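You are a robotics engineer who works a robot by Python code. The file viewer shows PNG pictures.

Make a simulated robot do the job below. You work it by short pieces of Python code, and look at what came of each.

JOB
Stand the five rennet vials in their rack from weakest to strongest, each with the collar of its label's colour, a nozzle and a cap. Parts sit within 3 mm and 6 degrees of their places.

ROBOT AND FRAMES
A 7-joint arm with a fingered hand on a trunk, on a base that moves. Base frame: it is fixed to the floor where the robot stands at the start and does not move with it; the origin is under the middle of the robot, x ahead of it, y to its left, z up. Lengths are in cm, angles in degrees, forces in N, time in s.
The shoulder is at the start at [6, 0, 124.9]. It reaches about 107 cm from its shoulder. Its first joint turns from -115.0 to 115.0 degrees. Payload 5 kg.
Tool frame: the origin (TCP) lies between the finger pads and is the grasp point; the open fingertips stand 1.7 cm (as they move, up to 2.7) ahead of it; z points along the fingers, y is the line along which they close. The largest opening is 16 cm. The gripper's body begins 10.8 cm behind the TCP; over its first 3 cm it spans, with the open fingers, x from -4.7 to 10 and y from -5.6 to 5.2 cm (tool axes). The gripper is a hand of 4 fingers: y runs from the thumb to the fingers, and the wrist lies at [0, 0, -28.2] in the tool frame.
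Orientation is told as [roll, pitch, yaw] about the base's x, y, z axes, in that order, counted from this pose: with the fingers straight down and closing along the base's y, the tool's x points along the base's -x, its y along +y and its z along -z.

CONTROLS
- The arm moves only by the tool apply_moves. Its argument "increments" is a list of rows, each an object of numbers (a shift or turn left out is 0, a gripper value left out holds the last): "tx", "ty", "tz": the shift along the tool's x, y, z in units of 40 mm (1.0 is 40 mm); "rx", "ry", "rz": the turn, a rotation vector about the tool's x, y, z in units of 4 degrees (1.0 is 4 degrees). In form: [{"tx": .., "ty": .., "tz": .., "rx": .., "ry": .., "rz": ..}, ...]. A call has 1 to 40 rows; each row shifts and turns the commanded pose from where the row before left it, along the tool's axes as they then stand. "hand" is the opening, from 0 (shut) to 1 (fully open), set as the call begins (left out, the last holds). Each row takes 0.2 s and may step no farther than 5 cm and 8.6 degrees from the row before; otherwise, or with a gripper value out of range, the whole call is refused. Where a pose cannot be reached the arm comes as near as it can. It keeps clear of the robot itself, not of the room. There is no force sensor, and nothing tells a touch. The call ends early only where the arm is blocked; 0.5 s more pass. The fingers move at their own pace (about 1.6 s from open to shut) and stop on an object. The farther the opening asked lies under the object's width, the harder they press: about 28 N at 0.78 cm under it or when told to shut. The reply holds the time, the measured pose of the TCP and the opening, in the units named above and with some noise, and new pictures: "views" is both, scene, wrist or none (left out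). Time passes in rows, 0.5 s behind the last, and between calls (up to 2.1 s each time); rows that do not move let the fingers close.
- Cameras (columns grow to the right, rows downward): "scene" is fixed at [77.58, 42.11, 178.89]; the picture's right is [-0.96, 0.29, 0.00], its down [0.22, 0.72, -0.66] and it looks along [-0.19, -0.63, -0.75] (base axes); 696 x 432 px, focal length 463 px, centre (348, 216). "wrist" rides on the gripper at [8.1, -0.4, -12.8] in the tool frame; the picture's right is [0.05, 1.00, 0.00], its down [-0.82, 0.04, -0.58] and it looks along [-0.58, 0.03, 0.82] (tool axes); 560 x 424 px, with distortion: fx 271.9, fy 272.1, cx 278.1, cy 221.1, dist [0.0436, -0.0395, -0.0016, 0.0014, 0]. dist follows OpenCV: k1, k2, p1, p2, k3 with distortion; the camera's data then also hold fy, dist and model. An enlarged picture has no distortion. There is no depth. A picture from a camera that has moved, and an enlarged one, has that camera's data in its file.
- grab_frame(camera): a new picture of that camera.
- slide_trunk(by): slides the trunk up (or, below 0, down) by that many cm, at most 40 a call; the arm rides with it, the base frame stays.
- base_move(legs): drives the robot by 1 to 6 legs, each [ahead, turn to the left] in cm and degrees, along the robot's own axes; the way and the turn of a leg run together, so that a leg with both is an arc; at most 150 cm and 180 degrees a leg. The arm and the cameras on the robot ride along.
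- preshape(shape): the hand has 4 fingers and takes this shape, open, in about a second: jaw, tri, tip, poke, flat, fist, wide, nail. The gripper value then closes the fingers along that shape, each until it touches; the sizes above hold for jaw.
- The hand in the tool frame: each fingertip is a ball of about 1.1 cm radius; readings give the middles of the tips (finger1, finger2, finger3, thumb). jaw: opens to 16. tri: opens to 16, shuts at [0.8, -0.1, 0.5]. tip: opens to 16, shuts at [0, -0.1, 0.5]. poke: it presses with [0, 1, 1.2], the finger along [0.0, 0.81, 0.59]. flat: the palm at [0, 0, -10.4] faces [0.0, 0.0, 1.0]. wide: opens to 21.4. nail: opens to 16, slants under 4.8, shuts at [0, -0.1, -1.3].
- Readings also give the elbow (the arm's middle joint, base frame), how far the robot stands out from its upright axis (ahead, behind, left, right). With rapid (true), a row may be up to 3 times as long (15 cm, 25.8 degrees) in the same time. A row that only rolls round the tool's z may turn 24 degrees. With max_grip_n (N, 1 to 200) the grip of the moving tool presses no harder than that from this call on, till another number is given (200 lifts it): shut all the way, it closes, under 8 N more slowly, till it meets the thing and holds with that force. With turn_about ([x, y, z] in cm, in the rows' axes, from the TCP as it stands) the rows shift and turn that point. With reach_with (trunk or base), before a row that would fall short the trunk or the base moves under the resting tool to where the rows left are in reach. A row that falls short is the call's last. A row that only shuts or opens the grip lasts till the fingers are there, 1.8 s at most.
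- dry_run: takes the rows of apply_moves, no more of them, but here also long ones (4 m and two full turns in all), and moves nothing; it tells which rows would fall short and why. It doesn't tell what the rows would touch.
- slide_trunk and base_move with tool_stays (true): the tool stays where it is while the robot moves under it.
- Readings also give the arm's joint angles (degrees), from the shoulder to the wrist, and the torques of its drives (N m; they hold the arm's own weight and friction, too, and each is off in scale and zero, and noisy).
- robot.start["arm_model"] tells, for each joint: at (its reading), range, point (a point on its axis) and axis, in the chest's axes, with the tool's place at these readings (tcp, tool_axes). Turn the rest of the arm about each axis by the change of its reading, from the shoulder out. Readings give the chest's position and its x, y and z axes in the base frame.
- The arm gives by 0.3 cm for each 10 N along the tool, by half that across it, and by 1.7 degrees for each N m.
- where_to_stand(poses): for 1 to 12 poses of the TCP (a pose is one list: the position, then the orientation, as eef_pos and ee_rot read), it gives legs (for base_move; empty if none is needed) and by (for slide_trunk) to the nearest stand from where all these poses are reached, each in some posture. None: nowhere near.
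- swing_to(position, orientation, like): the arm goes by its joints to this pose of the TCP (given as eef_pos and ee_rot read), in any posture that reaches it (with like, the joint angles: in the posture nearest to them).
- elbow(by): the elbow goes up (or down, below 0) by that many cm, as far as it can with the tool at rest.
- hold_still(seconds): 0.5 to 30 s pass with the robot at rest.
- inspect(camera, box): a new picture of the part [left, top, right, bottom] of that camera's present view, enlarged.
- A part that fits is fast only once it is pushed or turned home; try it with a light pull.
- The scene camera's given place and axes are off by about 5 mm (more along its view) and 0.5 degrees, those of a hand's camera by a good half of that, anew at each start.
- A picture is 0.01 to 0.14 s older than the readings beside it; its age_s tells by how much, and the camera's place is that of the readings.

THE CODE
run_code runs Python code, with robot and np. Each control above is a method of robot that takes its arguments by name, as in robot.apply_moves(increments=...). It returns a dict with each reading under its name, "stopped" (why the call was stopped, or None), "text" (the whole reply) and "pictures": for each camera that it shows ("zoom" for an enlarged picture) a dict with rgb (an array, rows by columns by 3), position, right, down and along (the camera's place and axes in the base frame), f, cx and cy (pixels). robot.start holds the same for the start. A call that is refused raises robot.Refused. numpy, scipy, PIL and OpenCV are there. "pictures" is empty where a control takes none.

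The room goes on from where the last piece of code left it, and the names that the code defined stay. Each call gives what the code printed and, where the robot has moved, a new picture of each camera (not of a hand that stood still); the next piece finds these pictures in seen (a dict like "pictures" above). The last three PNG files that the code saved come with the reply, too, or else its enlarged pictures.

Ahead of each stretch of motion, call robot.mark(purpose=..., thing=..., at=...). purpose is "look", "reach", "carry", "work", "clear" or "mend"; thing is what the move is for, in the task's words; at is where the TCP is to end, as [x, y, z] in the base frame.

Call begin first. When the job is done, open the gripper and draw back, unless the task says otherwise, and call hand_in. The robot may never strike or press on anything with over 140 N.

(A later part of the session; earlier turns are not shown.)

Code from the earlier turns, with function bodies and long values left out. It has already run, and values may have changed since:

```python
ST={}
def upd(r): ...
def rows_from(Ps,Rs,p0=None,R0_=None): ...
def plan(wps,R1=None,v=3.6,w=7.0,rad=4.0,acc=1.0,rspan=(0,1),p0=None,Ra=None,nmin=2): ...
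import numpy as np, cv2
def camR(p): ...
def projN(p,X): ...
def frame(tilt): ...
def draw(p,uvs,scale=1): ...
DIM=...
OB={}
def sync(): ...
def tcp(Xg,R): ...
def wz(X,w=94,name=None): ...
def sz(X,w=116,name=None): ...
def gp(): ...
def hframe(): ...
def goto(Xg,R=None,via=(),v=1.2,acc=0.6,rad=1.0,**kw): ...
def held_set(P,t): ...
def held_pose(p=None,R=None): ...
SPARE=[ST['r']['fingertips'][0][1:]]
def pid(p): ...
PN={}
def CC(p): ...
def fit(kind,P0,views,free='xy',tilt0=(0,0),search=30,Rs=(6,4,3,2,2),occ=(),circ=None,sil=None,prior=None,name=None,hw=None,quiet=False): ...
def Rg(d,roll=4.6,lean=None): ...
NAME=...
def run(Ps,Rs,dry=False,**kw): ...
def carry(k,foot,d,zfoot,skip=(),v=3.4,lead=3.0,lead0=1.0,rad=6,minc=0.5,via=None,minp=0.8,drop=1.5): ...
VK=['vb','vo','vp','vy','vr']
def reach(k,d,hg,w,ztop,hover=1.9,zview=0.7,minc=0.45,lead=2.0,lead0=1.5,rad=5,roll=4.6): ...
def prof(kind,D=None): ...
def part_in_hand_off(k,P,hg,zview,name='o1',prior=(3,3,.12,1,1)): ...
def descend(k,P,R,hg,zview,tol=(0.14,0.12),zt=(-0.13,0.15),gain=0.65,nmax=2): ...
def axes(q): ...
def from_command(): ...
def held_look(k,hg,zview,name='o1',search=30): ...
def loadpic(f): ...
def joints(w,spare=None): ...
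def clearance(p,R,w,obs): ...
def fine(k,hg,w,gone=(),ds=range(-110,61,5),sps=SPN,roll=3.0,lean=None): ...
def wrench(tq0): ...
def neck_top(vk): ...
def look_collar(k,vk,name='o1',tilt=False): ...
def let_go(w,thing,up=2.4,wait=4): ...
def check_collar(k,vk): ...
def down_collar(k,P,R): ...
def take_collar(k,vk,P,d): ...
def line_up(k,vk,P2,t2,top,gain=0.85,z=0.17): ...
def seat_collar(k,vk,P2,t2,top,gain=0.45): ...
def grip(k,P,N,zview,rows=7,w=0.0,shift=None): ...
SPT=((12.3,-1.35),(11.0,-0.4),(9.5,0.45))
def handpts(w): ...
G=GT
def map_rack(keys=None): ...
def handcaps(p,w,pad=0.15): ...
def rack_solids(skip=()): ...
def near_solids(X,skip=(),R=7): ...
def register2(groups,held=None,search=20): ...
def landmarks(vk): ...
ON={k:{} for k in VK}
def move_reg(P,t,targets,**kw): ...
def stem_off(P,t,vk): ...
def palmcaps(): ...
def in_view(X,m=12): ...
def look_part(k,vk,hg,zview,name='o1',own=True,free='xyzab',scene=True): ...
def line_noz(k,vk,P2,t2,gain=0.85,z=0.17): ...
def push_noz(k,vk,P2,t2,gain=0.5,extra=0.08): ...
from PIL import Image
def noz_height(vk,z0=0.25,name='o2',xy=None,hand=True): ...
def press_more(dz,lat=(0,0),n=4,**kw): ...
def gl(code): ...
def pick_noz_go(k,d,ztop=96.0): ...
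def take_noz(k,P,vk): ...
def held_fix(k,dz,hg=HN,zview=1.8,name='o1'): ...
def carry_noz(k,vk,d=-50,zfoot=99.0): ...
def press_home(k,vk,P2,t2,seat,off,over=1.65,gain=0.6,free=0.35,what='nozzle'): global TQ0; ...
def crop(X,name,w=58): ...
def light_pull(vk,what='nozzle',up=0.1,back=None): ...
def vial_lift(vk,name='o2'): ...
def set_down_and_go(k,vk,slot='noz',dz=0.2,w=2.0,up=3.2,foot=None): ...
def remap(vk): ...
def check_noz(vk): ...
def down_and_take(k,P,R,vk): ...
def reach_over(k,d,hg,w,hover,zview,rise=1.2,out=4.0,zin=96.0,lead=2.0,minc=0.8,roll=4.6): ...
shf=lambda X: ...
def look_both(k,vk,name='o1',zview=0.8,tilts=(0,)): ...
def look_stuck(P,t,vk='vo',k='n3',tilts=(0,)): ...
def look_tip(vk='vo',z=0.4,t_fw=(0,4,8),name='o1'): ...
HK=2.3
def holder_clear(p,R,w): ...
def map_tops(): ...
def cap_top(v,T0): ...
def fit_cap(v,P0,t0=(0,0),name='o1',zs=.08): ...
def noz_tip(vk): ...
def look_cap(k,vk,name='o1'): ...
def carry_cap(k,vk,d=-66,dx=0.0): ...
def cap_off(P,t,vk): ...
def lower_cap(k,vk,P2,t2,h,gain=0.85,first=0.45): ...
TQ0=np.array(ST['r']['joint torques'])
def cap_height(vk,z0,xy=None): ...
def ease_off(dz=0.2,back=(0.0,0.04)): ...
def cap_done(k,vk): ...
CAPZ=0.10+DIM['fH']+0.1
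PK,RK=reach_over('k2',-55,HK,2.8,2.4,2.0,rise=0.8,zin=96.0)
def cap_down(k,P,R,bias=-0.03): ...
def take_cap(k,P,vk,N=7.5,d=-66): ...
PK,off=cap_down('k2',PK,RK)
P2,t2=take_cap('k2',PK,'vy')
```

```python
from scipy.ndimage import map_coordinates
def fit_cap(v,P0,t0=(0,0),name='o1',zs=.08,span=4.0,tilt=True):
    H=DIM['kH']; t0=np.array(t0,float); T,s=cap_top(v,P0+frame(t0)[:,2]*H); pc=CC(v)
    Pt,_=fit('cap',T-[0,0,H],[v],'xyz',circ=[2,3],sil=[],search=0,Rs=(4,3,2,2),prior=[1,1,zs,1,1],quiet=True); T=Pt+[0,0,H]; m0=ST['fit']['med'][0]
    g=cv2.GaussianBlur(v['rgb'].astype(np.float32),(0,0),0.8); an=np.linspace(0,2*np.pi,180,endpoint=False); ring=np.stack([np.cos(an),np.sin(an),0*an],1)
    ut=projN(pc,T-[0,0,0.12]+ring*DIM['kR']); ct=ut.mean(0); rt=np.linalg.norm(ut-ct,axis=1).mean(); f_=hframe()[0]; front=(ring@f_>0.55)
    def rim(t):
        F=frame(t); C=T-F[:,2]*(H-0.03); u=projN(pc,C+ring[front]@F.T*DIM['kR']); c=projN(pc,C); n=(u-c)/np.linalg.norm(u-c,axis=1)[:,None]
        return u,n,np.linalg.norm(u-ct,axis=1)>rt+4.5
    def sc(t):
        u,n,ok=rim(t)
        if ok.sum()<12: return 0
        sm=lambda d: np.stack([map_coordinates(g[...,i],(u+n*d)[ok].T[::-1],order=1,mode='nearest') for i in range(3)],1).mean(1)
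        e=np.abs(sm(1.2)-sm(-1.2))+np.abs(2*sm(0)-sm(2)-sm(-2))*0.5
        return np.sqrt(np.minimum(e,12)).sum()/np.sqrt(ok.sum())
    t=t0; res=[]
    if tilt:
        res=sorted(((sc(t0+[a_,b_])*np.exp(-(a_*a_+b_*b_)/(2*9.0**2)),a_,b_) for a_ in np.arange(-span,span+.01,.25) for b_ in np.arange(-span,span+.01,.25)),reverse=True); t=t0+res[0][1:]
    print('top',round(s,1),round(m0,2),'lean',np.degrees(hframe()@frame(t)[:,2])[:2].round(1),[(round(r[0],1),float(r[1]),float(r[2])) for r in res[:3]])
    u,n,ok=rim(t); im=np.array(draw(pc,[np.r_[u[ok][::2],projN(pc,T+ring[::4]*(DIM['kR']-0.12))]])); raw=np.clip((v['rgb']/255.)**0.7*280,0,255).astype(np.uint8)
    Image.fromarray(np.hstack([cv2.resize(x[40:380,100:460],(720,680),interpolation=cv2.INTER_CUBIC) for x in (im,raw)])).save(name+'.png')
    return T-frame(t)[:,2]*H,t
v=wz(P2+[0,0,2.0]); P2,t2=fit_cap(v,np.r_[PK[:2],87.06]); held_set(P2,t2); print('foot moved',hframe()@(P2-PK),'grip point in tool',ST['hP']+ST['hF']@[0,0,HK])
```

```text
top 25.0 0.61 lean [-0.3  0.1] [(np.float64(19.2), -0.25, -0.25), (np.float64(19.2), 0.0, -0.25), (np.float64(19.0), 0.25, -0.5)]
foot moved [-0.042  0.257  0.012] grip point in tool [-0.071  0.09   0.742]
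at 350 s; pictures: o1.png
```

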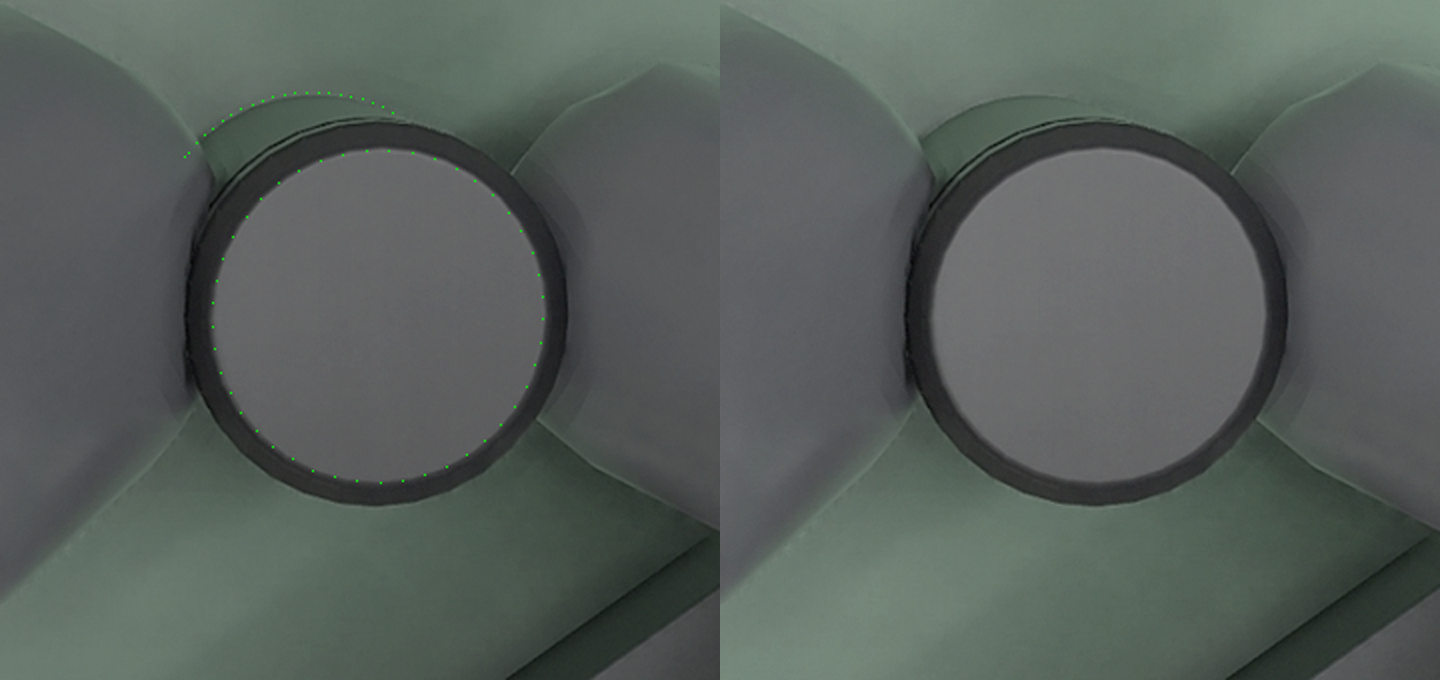

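```python
def look_cap(k,vk,name='o1',tilt=True,span=1.5):
    Pp,tp_=held_pose(); held=(prof('cap'),Pp,frame(tp_)); v=wz(Pp+[0,0,1.0]); gs=[(v,landmarks(vk))]
    gs+=[(wz(OB[j][1]+[0,0,8]),landmarks(j)) for j in VK if j!=vk and in_view(OB[j][1]+[0,0,8])]
    ims=register2(gs,held); n=PN[pid(v)]; sh=lambda X: camR(v).T@(n[:3]+np.cross(np.radians(n[3:]),camR(v)@(X-v['position'])))
    P2,t2=fit_cap(v,Pp+sh(Pp),tp_,name=name,tilt=tilt,span=span); held_set(P2-sh(P2),t2); ST['shift']=sh(P2); ST['v']=v
    print('cap foot - nozzle axis',(P2-noz_tip(vk))[:2],'above tip',(P2-noz_tip(vk))[2].round(2),'above seat',(P2[2]-neck_top(vk)[2]-CAPZ).round(2),'top - axis',(P2+frame(t2)[:,2]*3.1-noz_tip(vk))[:2],'in tool',ST['hP']+ST['hF']@[0,0,HK])
    return P2,t2
def carry_cap(k,vk,d=-66,dx=(0,0)):
    robot.mark(purpose='carry',thing='cap for the '+NAME[vk],at=tcp(neck_top(vk)+[0,0,CAPZ+HK],Rg(d)).tolist())
    SPARE[0]=(10.0,0.2); own=(vk,'c'+vk[1],ON[vk]['noz'])
    carry(k,noz_tip(vk)+[dx[0],dx[1],0.85],d,101.6,skip=own,lead=1.0,lead0=1.5,rad=5,minc=0.6,minp=0.7,drop=0.9)
    return look_cap(k,vk)
P2,t2=carry_cap('k2','vy',dx=(-0.15,0.1)); crop(noz_tip('vy'),'a')
```

```text
clear hand (1.91, 'wall', 50) part (2.84, 'n5')
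18 every row is in reach
n 18 err [ 0.011 -0.244  0.282] [ 0.107 -0.461  0.214] w 1.35 q [2.9, 74.9, -42.8, 34.6, -0.8, 73.5, 115.7]
reg [-0.01 -0.06  0.01  0.08 -0.01  0.07] [(137, 0.37), (124, 0.3), (326, 0.29)]
top 25.0 0.64 lean [-0.2  0.1] [(np.float64(21.5), -0.25, 0.25), (np.float64(21.3), -0.25, 0.5), (np.float64(21.2), 0.0, -0.25)]
cap foot - nozzle axis [-0.069 -0.25 ] above tip 1.18 above seat 3.57 top - axis [-0.08  -0.243] in tool [-0.016  0.099  0.7  ]
at 354 s; pictures: scene, wrist, o1.png, a.png
```

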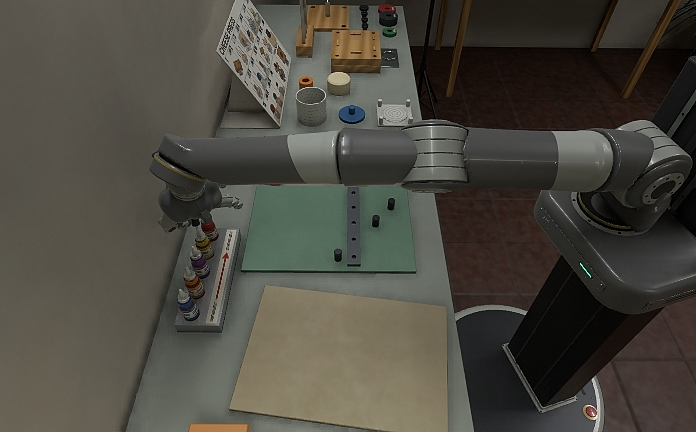

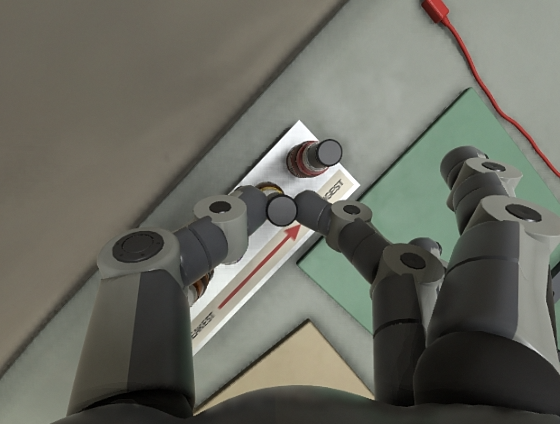

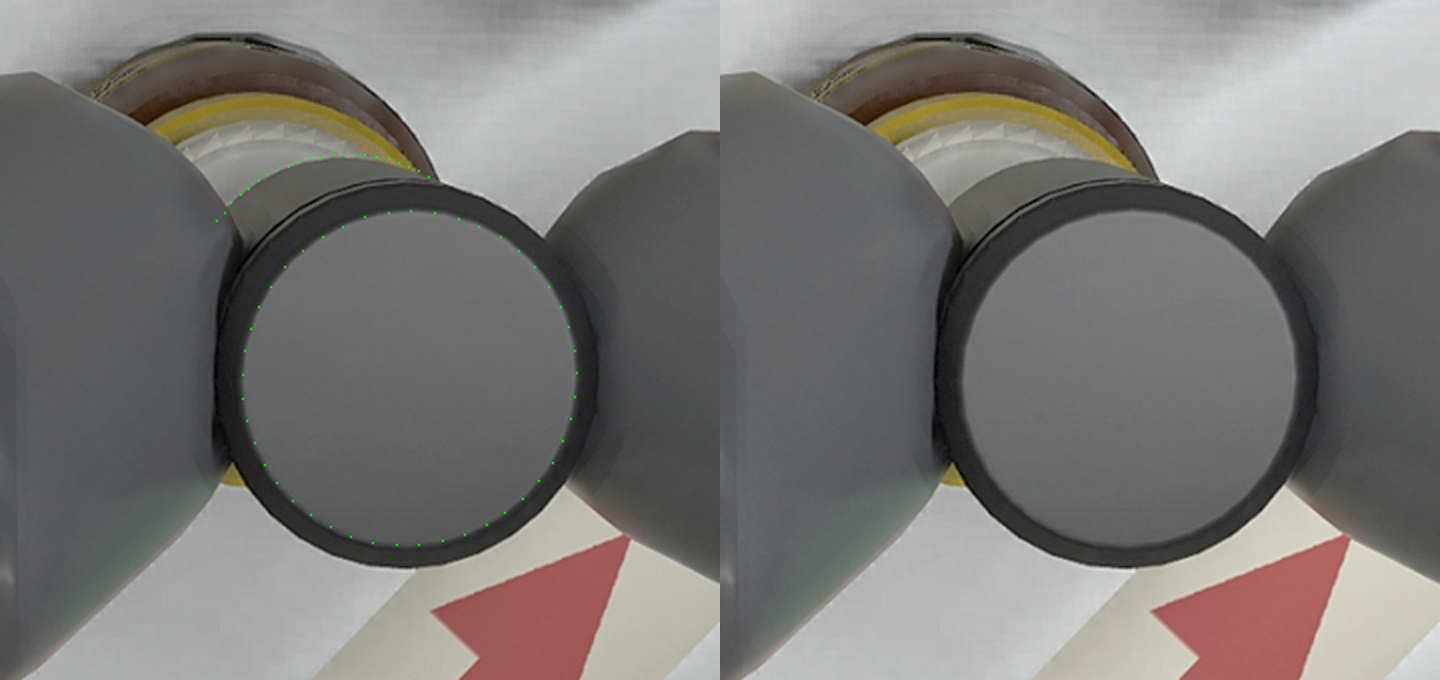

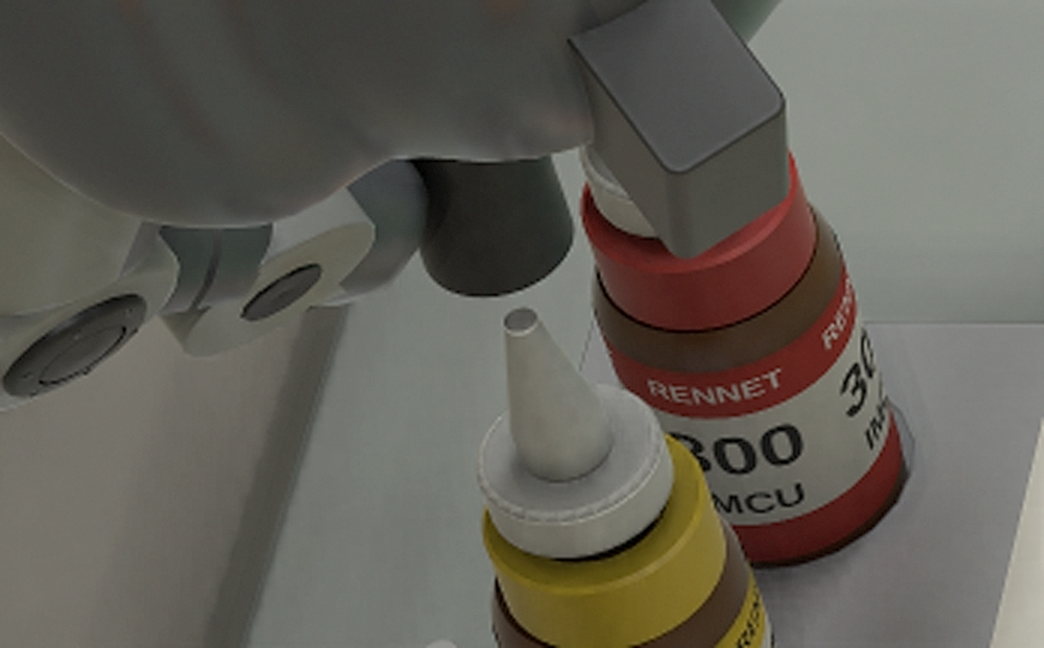

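```python
P2,t2=lower_cap('k2','vy',P2,t2,1.1,gain=0.65,first=0.7)
```

```text
n 6 err [-0.143  0.009 -0.171] [0.044 0.022 0.029] w 1.35 q [2.4, 76.2, -42.4, 36.1, 0.1, 70.5, 117.4]
tq [0.57, -43.5, -7.62, -10.91, -0.47, -0.52, 0.01]
reg [-0.04 -0.    0.    0.02 -0.04  0.08] [(156, 0.44), (127, 0.25), (19, 0.34), (329, 0.25)]
top 25.0 0.45 lean [-0.1 -0.1] [(np.float64(19.6), 0.0, 0.25), (np.float64(19.6), 0.25, -0.25), (np.float64(19.5), 0.25, 0.0)]
cap foot - nozzle axis [-0.172  0.007] above tip -1.41 above seat 0.98 top - axis [-0.168  0.012] in tool [0.008 0.101 0.667]
at 355 s; pictures: scene, wrist, o1.png
```

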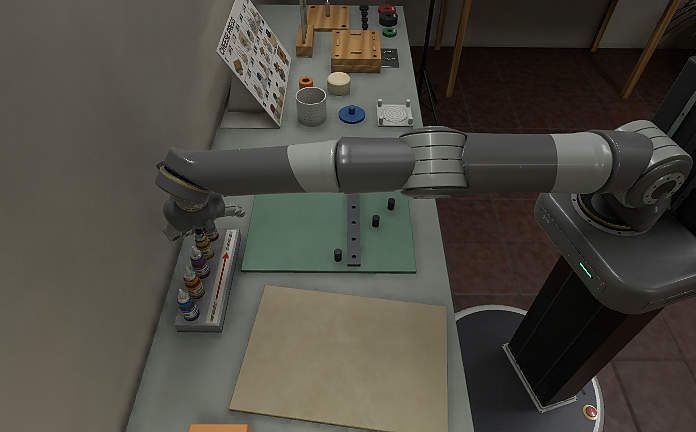

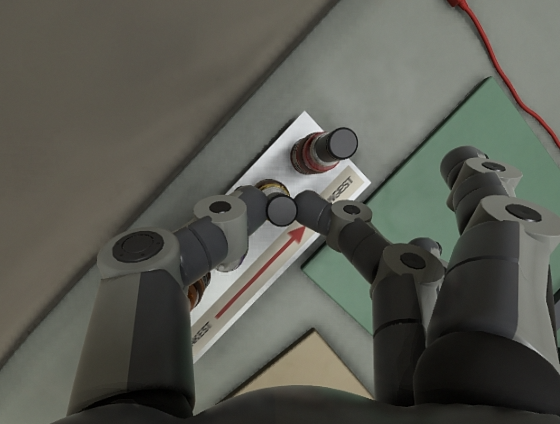

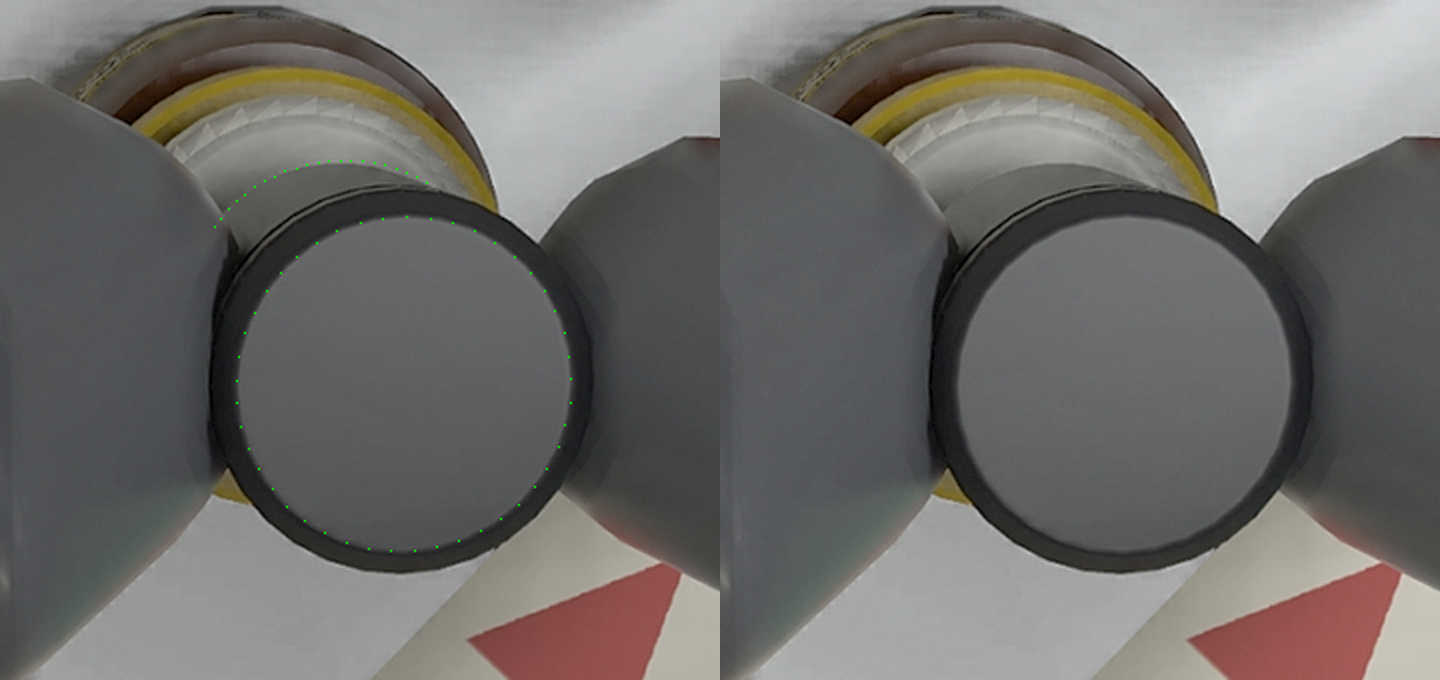

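```python
P2,t2=lower_cap('k2','vy',P2,t2,0.3,gain=0.95,first=0.25)
```

```text
n 3 err [ 0.122  0.077 -0.134] [ 0.042 -0.094  0.037] w 1.35 q [2.6, 77.1, -42.3, 35.4, 0.2, 70.3, 117.8]
tq [1.06, -42.97, -8.0, -10.25, -0.43, -0.49, 0.02]
reg [0.1  0.02 0.03 0.02 0.08 0.11] [(163, 0.38), (145, 0.37), (148, 0.5), (323, 0.24)]
top 25.0 0.43 lean [-0.7  0.8] [(np.float64(22.1), -0.25, -1.0), (np.float64(22.0), -0.25, -0.75), (np.float64(21.7), -0.5, -0.25)]
cap foot - nozzle axis [0.005 0.018] above tip -2.21 above seat 0.19 top - axis [-0.051  0.035] in tool [0.021 0.082 0.646]
at 356 s; pictures: scene, wrist, o1.png
```

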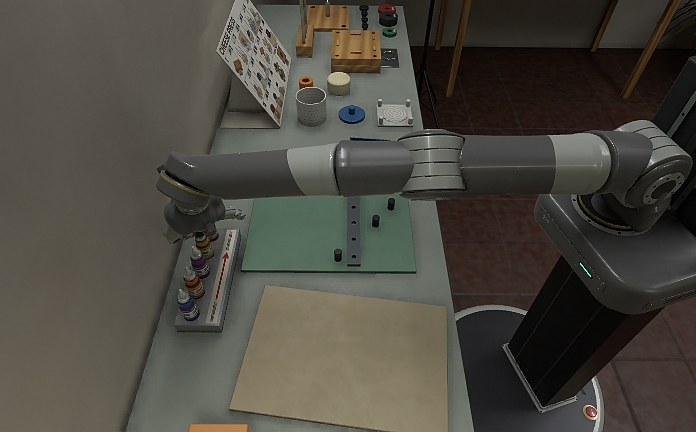

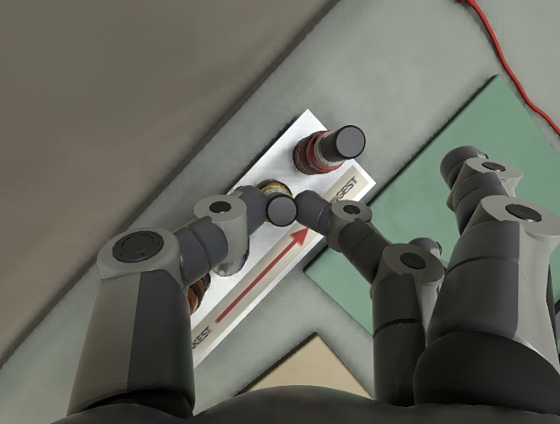

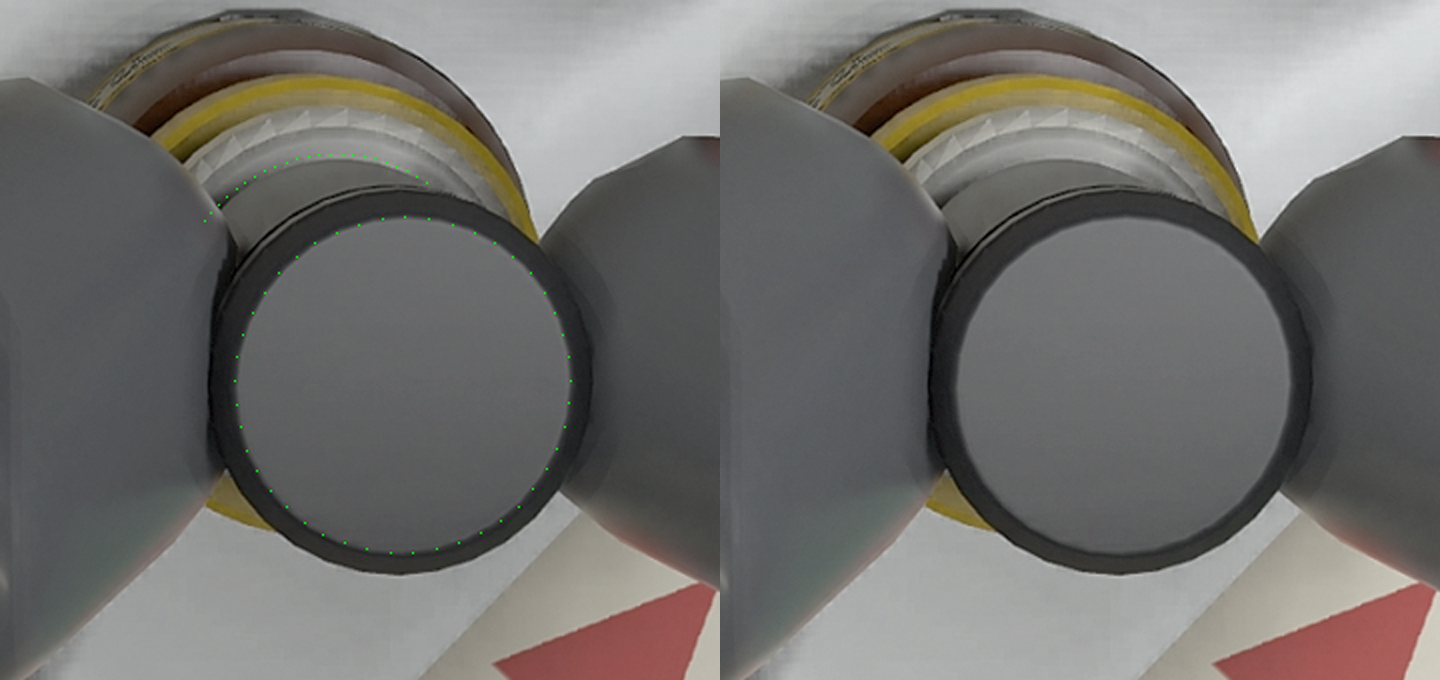

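```python
def press_cap(k,vk,P2,t2,over=1.25,lat=(0.02,-0.08)):
    global TQ0
    TQ0=np.array(ST['r']['joint torques']); p=ST['p'].copy(); gap=P2[2]-neck_top(vk)[2]-CAPZ; c=-0.5*cap_off(P2,t2,vk)
    ST['seatp']=p+np.r_[c,-gap]; robot.mark(purpose='work',thing='press the cap home on the '+NAME[vk],at=ST['seatp'].tolist())
    Ps,Rs=plan([p+np.r_[c,-gap],p+np.r_[c+lat,-gap-over]],v=0.5,acc=0.25,rad=0.05); run(Ps,Rs,hand=0,max_grip_n=10)
    w=wrench(TQ0); print('force',w[0].round(2),w[1][0].sum().round(1),'above nominal seat',(ST['p']-ST['seatp']).round(2),'w',ST['r']['width'])
    held_set(neck_top(vk)+[0,0,CAPZ]-ST['shift'],np.zeros(2)); P2,t2=look_cap(k,vk,tilt=False); crop(OB[vk][1]+[0,0,8],'a'); return P2,t2,w[1][0].sum()
P2,t2,F_=press_cap('k2','vy',P2,t2)
assert np.linalg.norm((P2-noz_tip('vy'))[:2])<0.2 and 10<F_<30
light_pull('vy',what='cap',up=0.15,back=np.array([0.0,0.05])); print(vial_lift('vy')); crop(OB['vy'][1]+[0,0,8],'b')
```

```text
n 5 err [-0.142  0.044  1.029] [-0.323 -0.361  0.1  ] w 1.44 q [2.5, 77.6, -42.3, 35.4, 0.4, 69.3, 118.5]
force [-0.68 12.43  5.27  4.28  1.44  1.42 -0.01] 15.5 above nominal seat [-0.12 -0.04 -0.22] w 1.44
reg [-0.05  0.    0.04  0.03 -0.02  0.1 ] [(132, 1.29), (129, 0.36), (176, 0.5), (322, 0.25)]
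top 25.0 0.33 lean [ 0. -0.] []
cap foot - nozzle axis [-0.006  0.052] above tip -2.42 above seat -0.03 top - axis [-0.006  0.052] in tool [0.103 0.116 0.435]
n 4 err [-0.093  0.166  0.013] [ 0.406  0.515 -0.188] w 1.41 q [2.6, 77.2, -42.3, 35.1, 0.2, 70.5, 117.9]
torque change [ 0.09 -0.47 -0.54 -0.8  -0.36  0.11 -0.04] [-0.04, 1.72, 0.49] [0.05, -1.84, 0.43]
  collar moved [0.04 0.01 0.11] [0.33] [95]
  collar moved [0.03 0.01 0.13] [0.48] [96]
  collar moved [0.03 0.01 0.22] [0.76] [88]
[0.041 0.007 0.108]
at 359 s; pictures: scene, wrist, o1.png, a.png, b.png
```

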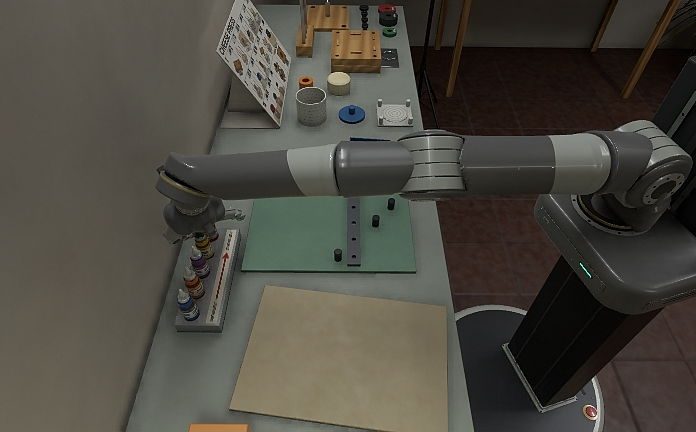

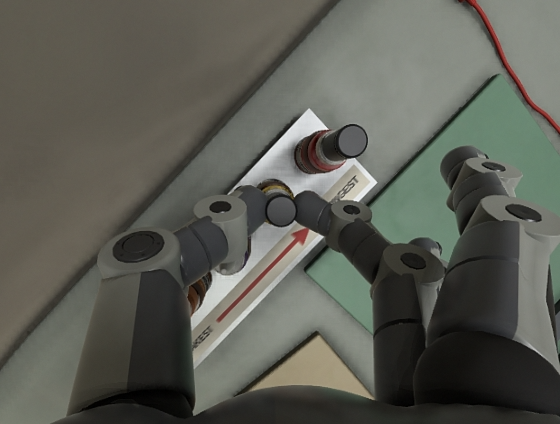

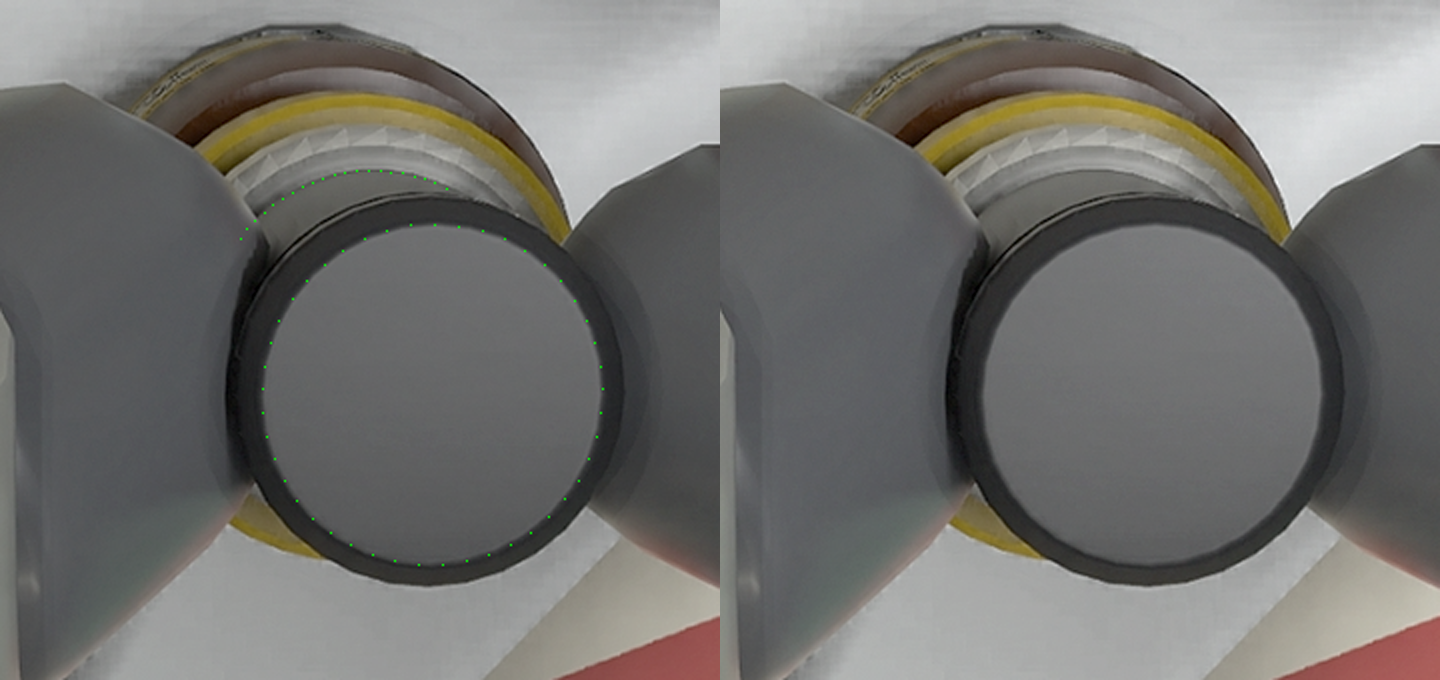

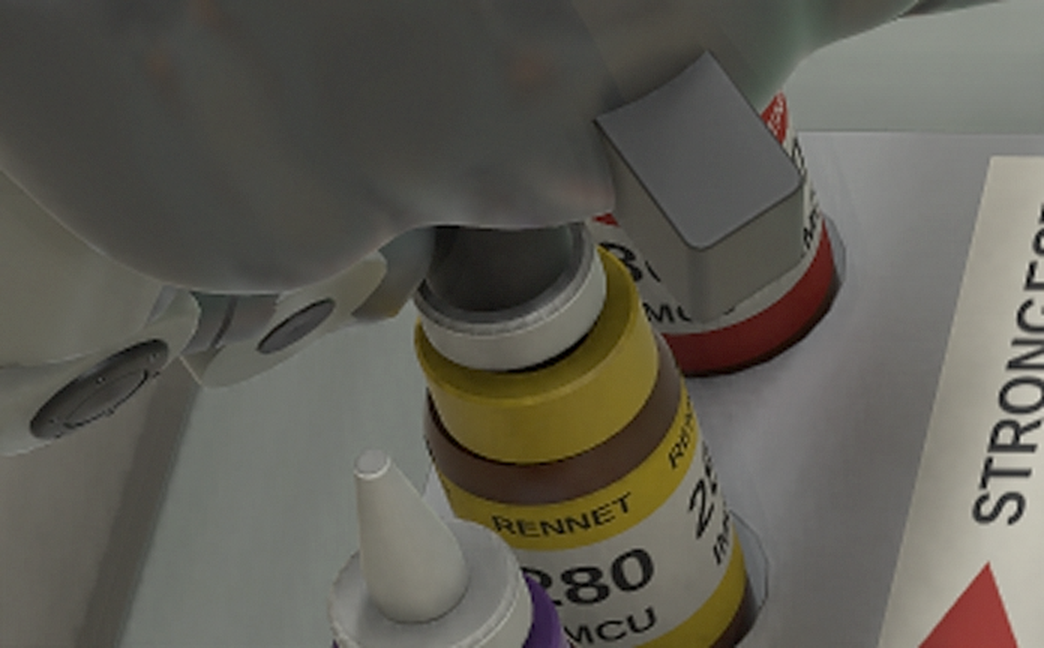

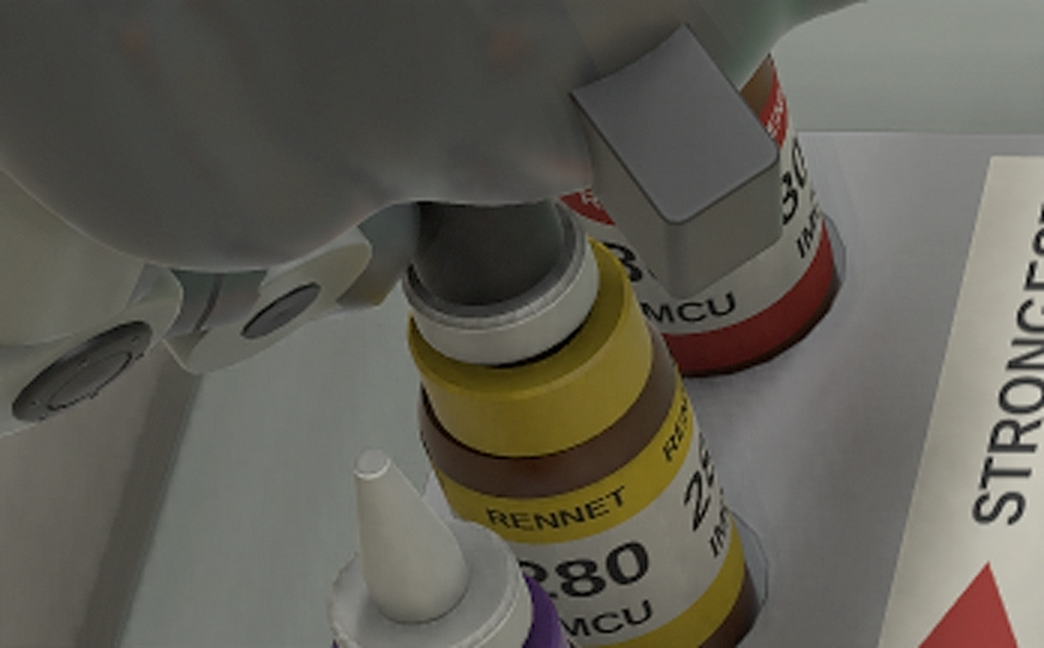

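```python
from_command(); run(np.array([ST['p']+[-0.05,0,-0.16]]),[ST['R']],quiet=True)
cap_done('k2','vy')
for vk,d in (('vp',-66),('vo',-66),('vo',-62),('vb',-58),('vb',-54)):
    R_=Rg(d); p_=tcp(noz_tip(vk)+[0,0,HK+2.6],R_); wr=p_-R_[:,2]*28.2; print(vk,d,'shoulder to wrist',np.linalg.norm(wr-[11.04,0,124.9]).round(1))
for vk,d in (('vr',-66),('vy',-66),('vb',-50)):
    R_=Rg(d); p_=tcp(noz_tip(vk)+[0,0,HK+1.0],R_); wr=p_-R_[:,2]*28.2; print('done',vk,d,np.linalg.norm(wr-[11.04,0,124.9]).round(1))
print([ (round(j['at'],1),j['range'],j['point']) for j in robot.start['arm_model']['joints']] if isinstance(robot.start['arm_model'],dict) and 'joints' in robot.start['arm_model'] else robot.start['arm_model'])
```

```text
n 8 err [-0.255 -0.162  0.034] [-0.542  0.018  0.037] w 2.76 q [2.1, 74.6, -43.1, 35.6, -1.1, 73.0, 116.2]
vy moved [-0.041  0.036] off hole [0.109 0.061] collar-vial [-0.078  0.075] 0.24 [0.19]
scene: cap - seat [-0.01 -0.    0.03] tilt [-0.7 -0.1] [0.39] [164]
vp -66 shoulder to wrist 76.9
vo -66 shoulder to wrist 77.9
vo -62 shoulder to wrist 77.1
vb -58 shoulder to wrist 77.5
vb -54 shoulder to wrist 76.7
done vr -66 76.2
done vy -66 76.5
done vb -50 75.8
{'at': [85.14, 34.96, -21.64, 86.06, -6.29, 72.51, 140.0], 'range': [[-112.0, 112.0], [-18.0, 155.0], [-147.0, 147.0], [2.0, 147.0], [-164.0, 164.0], [-164.0, 164.0], [-172.0, 172.0]], 'point': [[6.0, 0.02, -9.99], [6.0, 0.02, 0.01], [6.57, -6.61, 9.52], [6.68, -25.19, 29.61], [3.2, -37.64, 27.02], [-4.79, -59.76, 14.32], [-4.8, -59.77, 7.32]], 'axis': [[0.0, -0.0001, -1.0], [0.9964, 0.0847, 0.0], [0.0485, -0.5708, 0.8197], [0.9518, -0.2224, -0.2113], [-0.2989, -0.8277, -0.475], [0.6632, -0.5566, -0.5004], [-0.0008, -0.0005, -1.0]], 'slides': [False, False, False, False, False, False, False], 'tcp':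 [-4.81, -59.78, -13.85], 'tool_axes': [[-1.0, -0.0004, 0.0008], [-0.0004, 1.0, -0.0005], [-0.0008, -0.0005, -1.0]]}
at 362 s; pictures: scene, wrist, a.png
```

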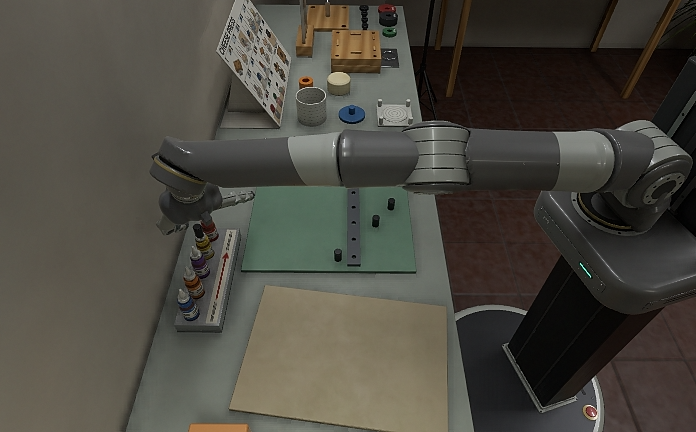

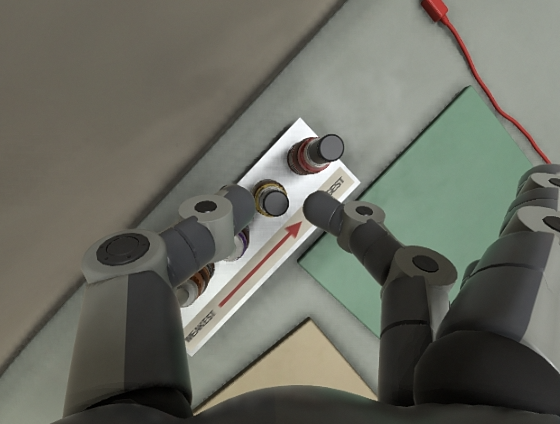

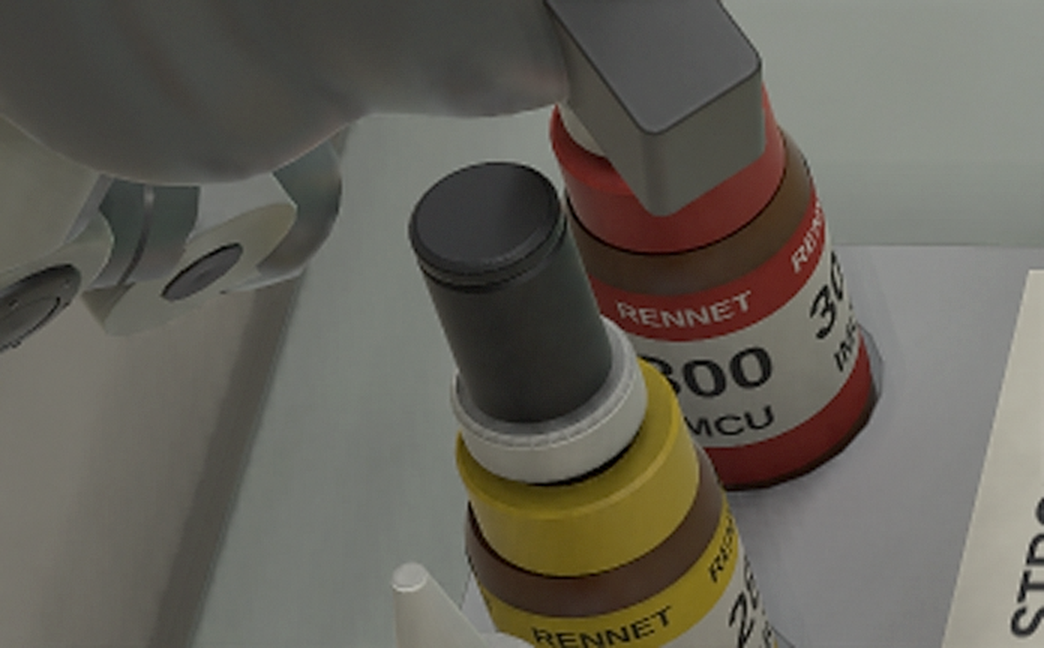

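```python
fine('k4',HK,2.8,(),ds=range(-66,-43,2),sps=SPT,roll=4.6)
for d in (-66,-58,-50):
    R_=Rg(d); p_=tcp(OB['k4'][1]+[0,0,HK+6],R_); wr=p_-R_[:,2]*28.2; print(d,np.linalg.norm(wr-[11.04,0,124.9]).round(1))
R_=Rg(-47); p_=tcp(np.r_[55.06,-21.3,92.8],R_); print('done n1',np.linalg.norm(p_-R_[:,2]*28.2-[11.04,0,124.9]).round(1))
R_=Rg(-58); g0=gp(); Xg=OB['k4'][1]+[0,0,HK]; u=(Xg-g0)*[1,1,0]; u/=np.linalg.norm(u)
Gs,Rs=plan([g0+u*4+[0,0,0.8],np.r_[Xg[:2],96]-u*2,Xg],R_,v=3.6,acc=0.9,rad=5,p0=g0,rspan=(0.03,0.93))
print(robot.dry_run(increments=rows_from(np.array([g-Q@G for g,Q in zip(Gs,Rs)]),Rs))['text'])
```

```text
k4 -66:1.3k3 -64:1.3k3 -62:1.4k3 -60:1.4k3 -58:1.5k3 -56:1.6 -54:1.6 -52:1.6 -50:1.7 -48:1.7 -46:1.7 -44:1.8
-66 33.8
-58 32.9
-50 32.4
done n1 38.4
every row is in reach
fingertips at the last pose, as now bent (base frame): [[31.1, -42.1, 93.0], [38.5, -35.5, 89.0], [28.1, -37.7, 90.3], [42.7, -32.7, 88.9]]
at 362 s; pictures: scene, wrist
```

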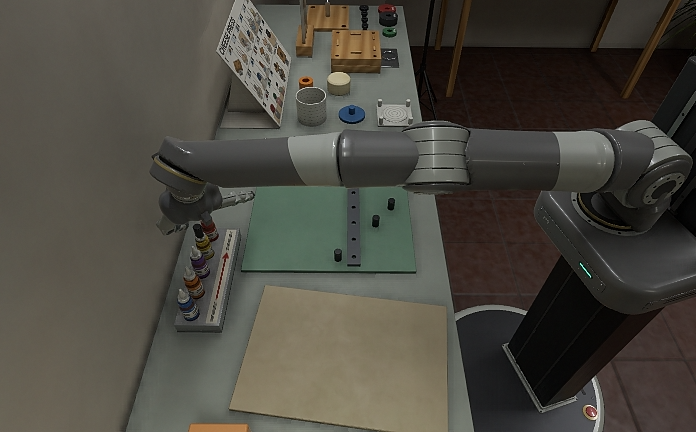

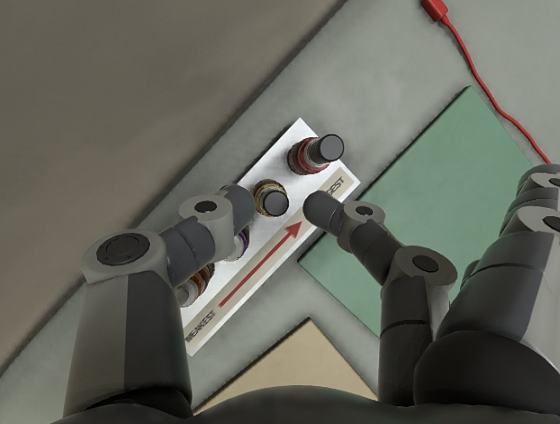

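```python
PK,RK=reach_over('k4',-60,HK,2.8,2.4,2.0,rise=0.9,zin=96.5)
```

```text
clear (1.07, 'k4', 53)
18 every row is in reach
n 18 err [ 0.249  0.185 -0.351] [ 0.123 -0.324 -0.328] w 2.76 q [19.3, 35.0, -23.0, 140.4, 9.9, -19.3, 113.4]
cap P [ 40.554 -34.372  86.987] tilt [0. 0.] d [ 0.135  0.04  -0.015] sd [0.01 0.01 0.06] med [0.28] n [180]
off [ 0.069  0.171 -2.065]
at 366 s; pictures: scene, wrist, o1.png
```

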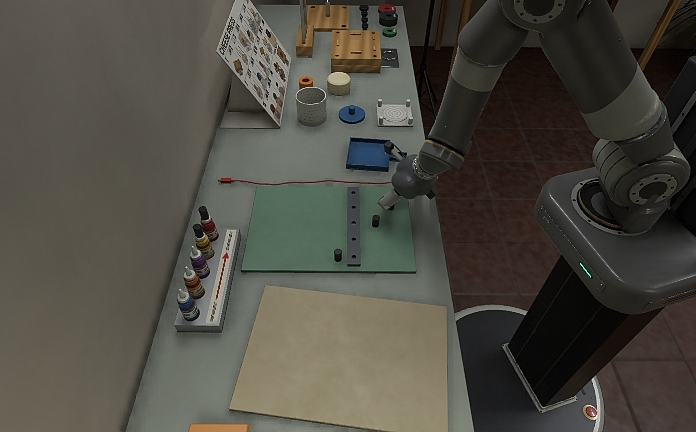

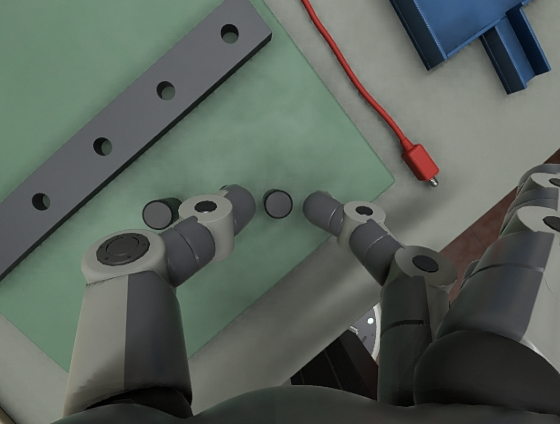

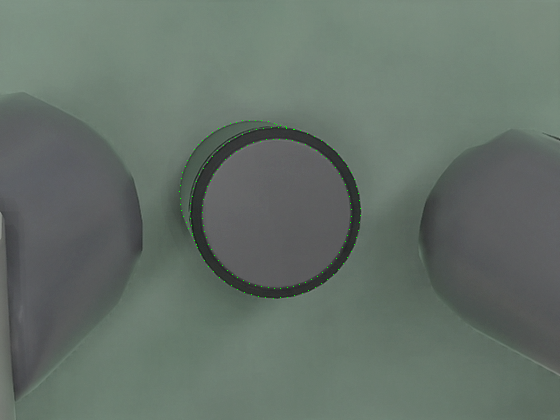

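```python
PK,off=cap_down('k4',PK,RK,bias=0.03)
assert np.abs(off[:2]).max()<0.22
P2,t2=take_cap('k4',PK,'vp')
```

```text
n 4 err [-0.012 -0.271  0.082] [0.224 0.2   0.135] w 2.76 q [21.1, 38.3, -21.3, 139.1, 9.9, -21.4, 114.1]
cap P [ 40.452 -34.52   86.999] tilt [0. 0.] d [-0.102 -0.148 -0.004] sd [0.01 0.01 0.05] med [0.35] n [180]
off [-0.15   0.046 -0.161]
w 1.29 [[2.96, 9.97, 0.25], [-0.02, 1.71, 0.63], [-2.95, 9.82, 0.32], [0.03, -1.93, 0.42]]
top 25.0 0.4 lean [-0.3 -0.5] [(np.float64(20.3), -0.5, 0.25), (np.float64(20.2), -0.25, 0.25), (np.float64(20.1), -0.25, -0.25)]
foot moved [-0.004  0.126  0.062] grip point in tool [-0.018  0.041  0.657]
at 370 s; pictures: scene, wrist, o1.png
```

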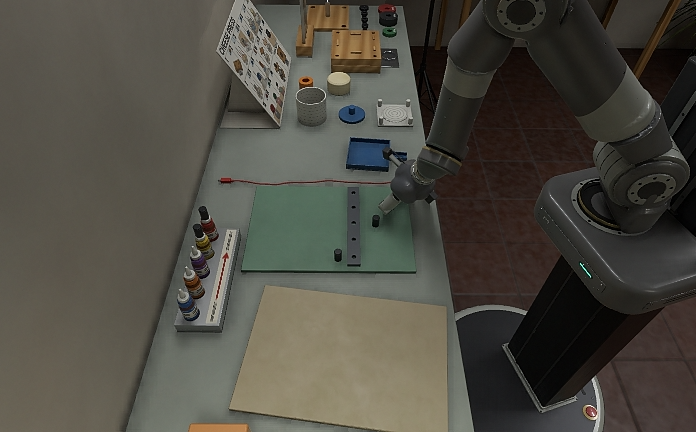

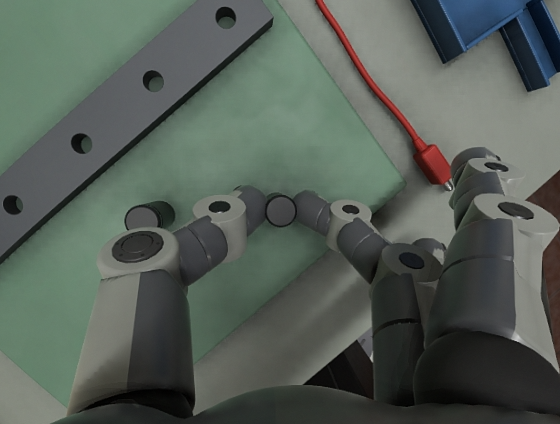

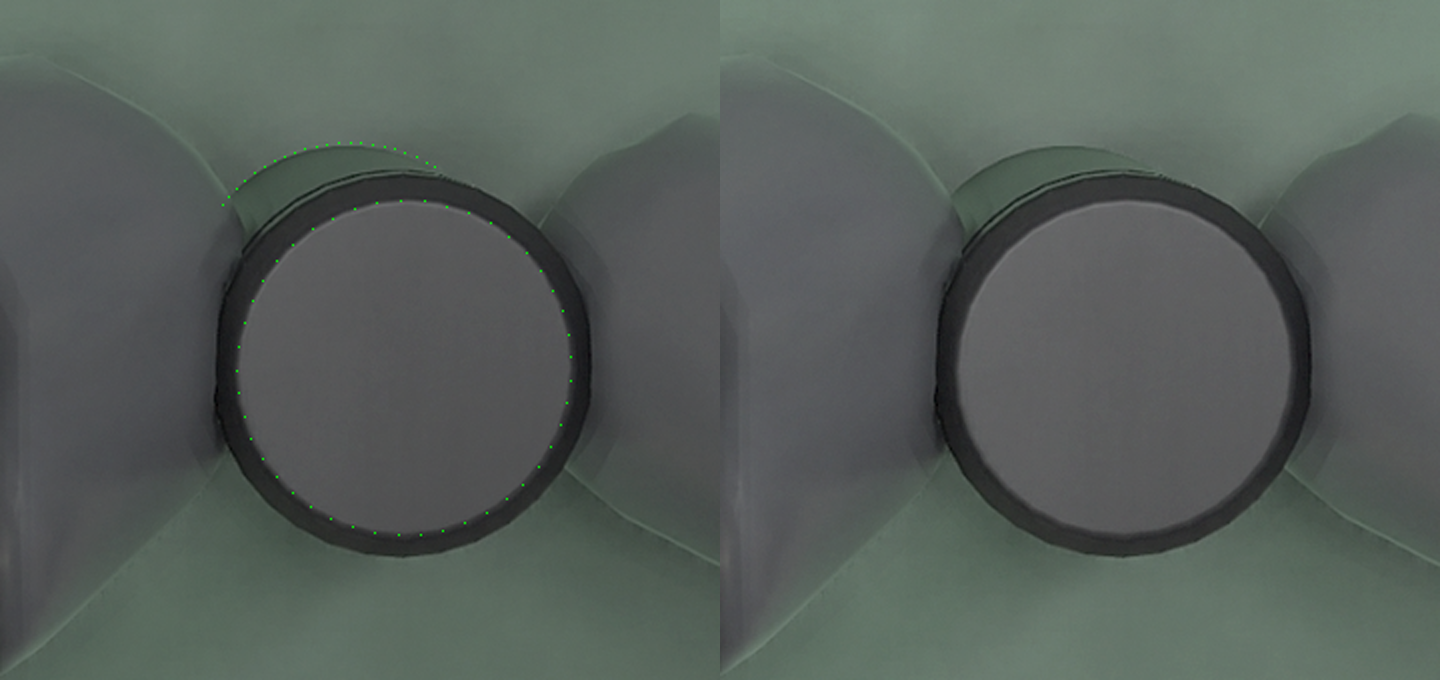

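```python
def carry_cap(k,vk,d=-66,dx=(0,0),lead0=1.5):
    robot.mark(purpose='carry',thing='cap for the '+NAME[vk],at=tcp(neck_top(vk)+[0,0,CAPZ+HK],Rg(d)).tolist())
    SPARE[0]=(10.0,0.2); own=(vk,'c'+vk[1],ON[vk]['noz'])
    carry(k,noz_tip(vk)+[dx[0],dx[1],0.85],d,101.6,skip=own,lead=1.0,lead0=lead0,rad=5,minc=0.8,minp=0.8,drop=0.9)
    return look_cap(k,vk)
P2,t2=carry_cap('k4','vp',d=-63,dx=(-0.1,0.15),lead0=4.5)
```

```text
clear hand (2.06, 'k3', 0) part (2.85, 'n1')
22 every row is in reach
n 22 err [-0.072  0.243  0.18 ] [-0.356  0.272  0.148] w 1.28 q [-2.9, 74.3, -45.1, 38.2, 1.7, 72.0, 116.1]
reg [-0.01 -0.07  0.09  0.08 -0.05  0.04] [(192, 0.36), (53, 0.68), (319, 0.29), (326, 0.22)]
top 25.0 0.25 lean [-0.4 -0.5] [(np.float64(22.6), -0.25, 0.0), (np.float64(22.4), -0.25, -0.25), (np.float64(22.2), 0.0, 0.0)]
cap foot - nozzle axis [-0.129  0.268] above tip 0.93 above seat 3.33 top - axis [-0.115  0.3  ] in tool [0.011 0.056 0.672]
at 375 s; pictures: scene, wrist, o1.png
```

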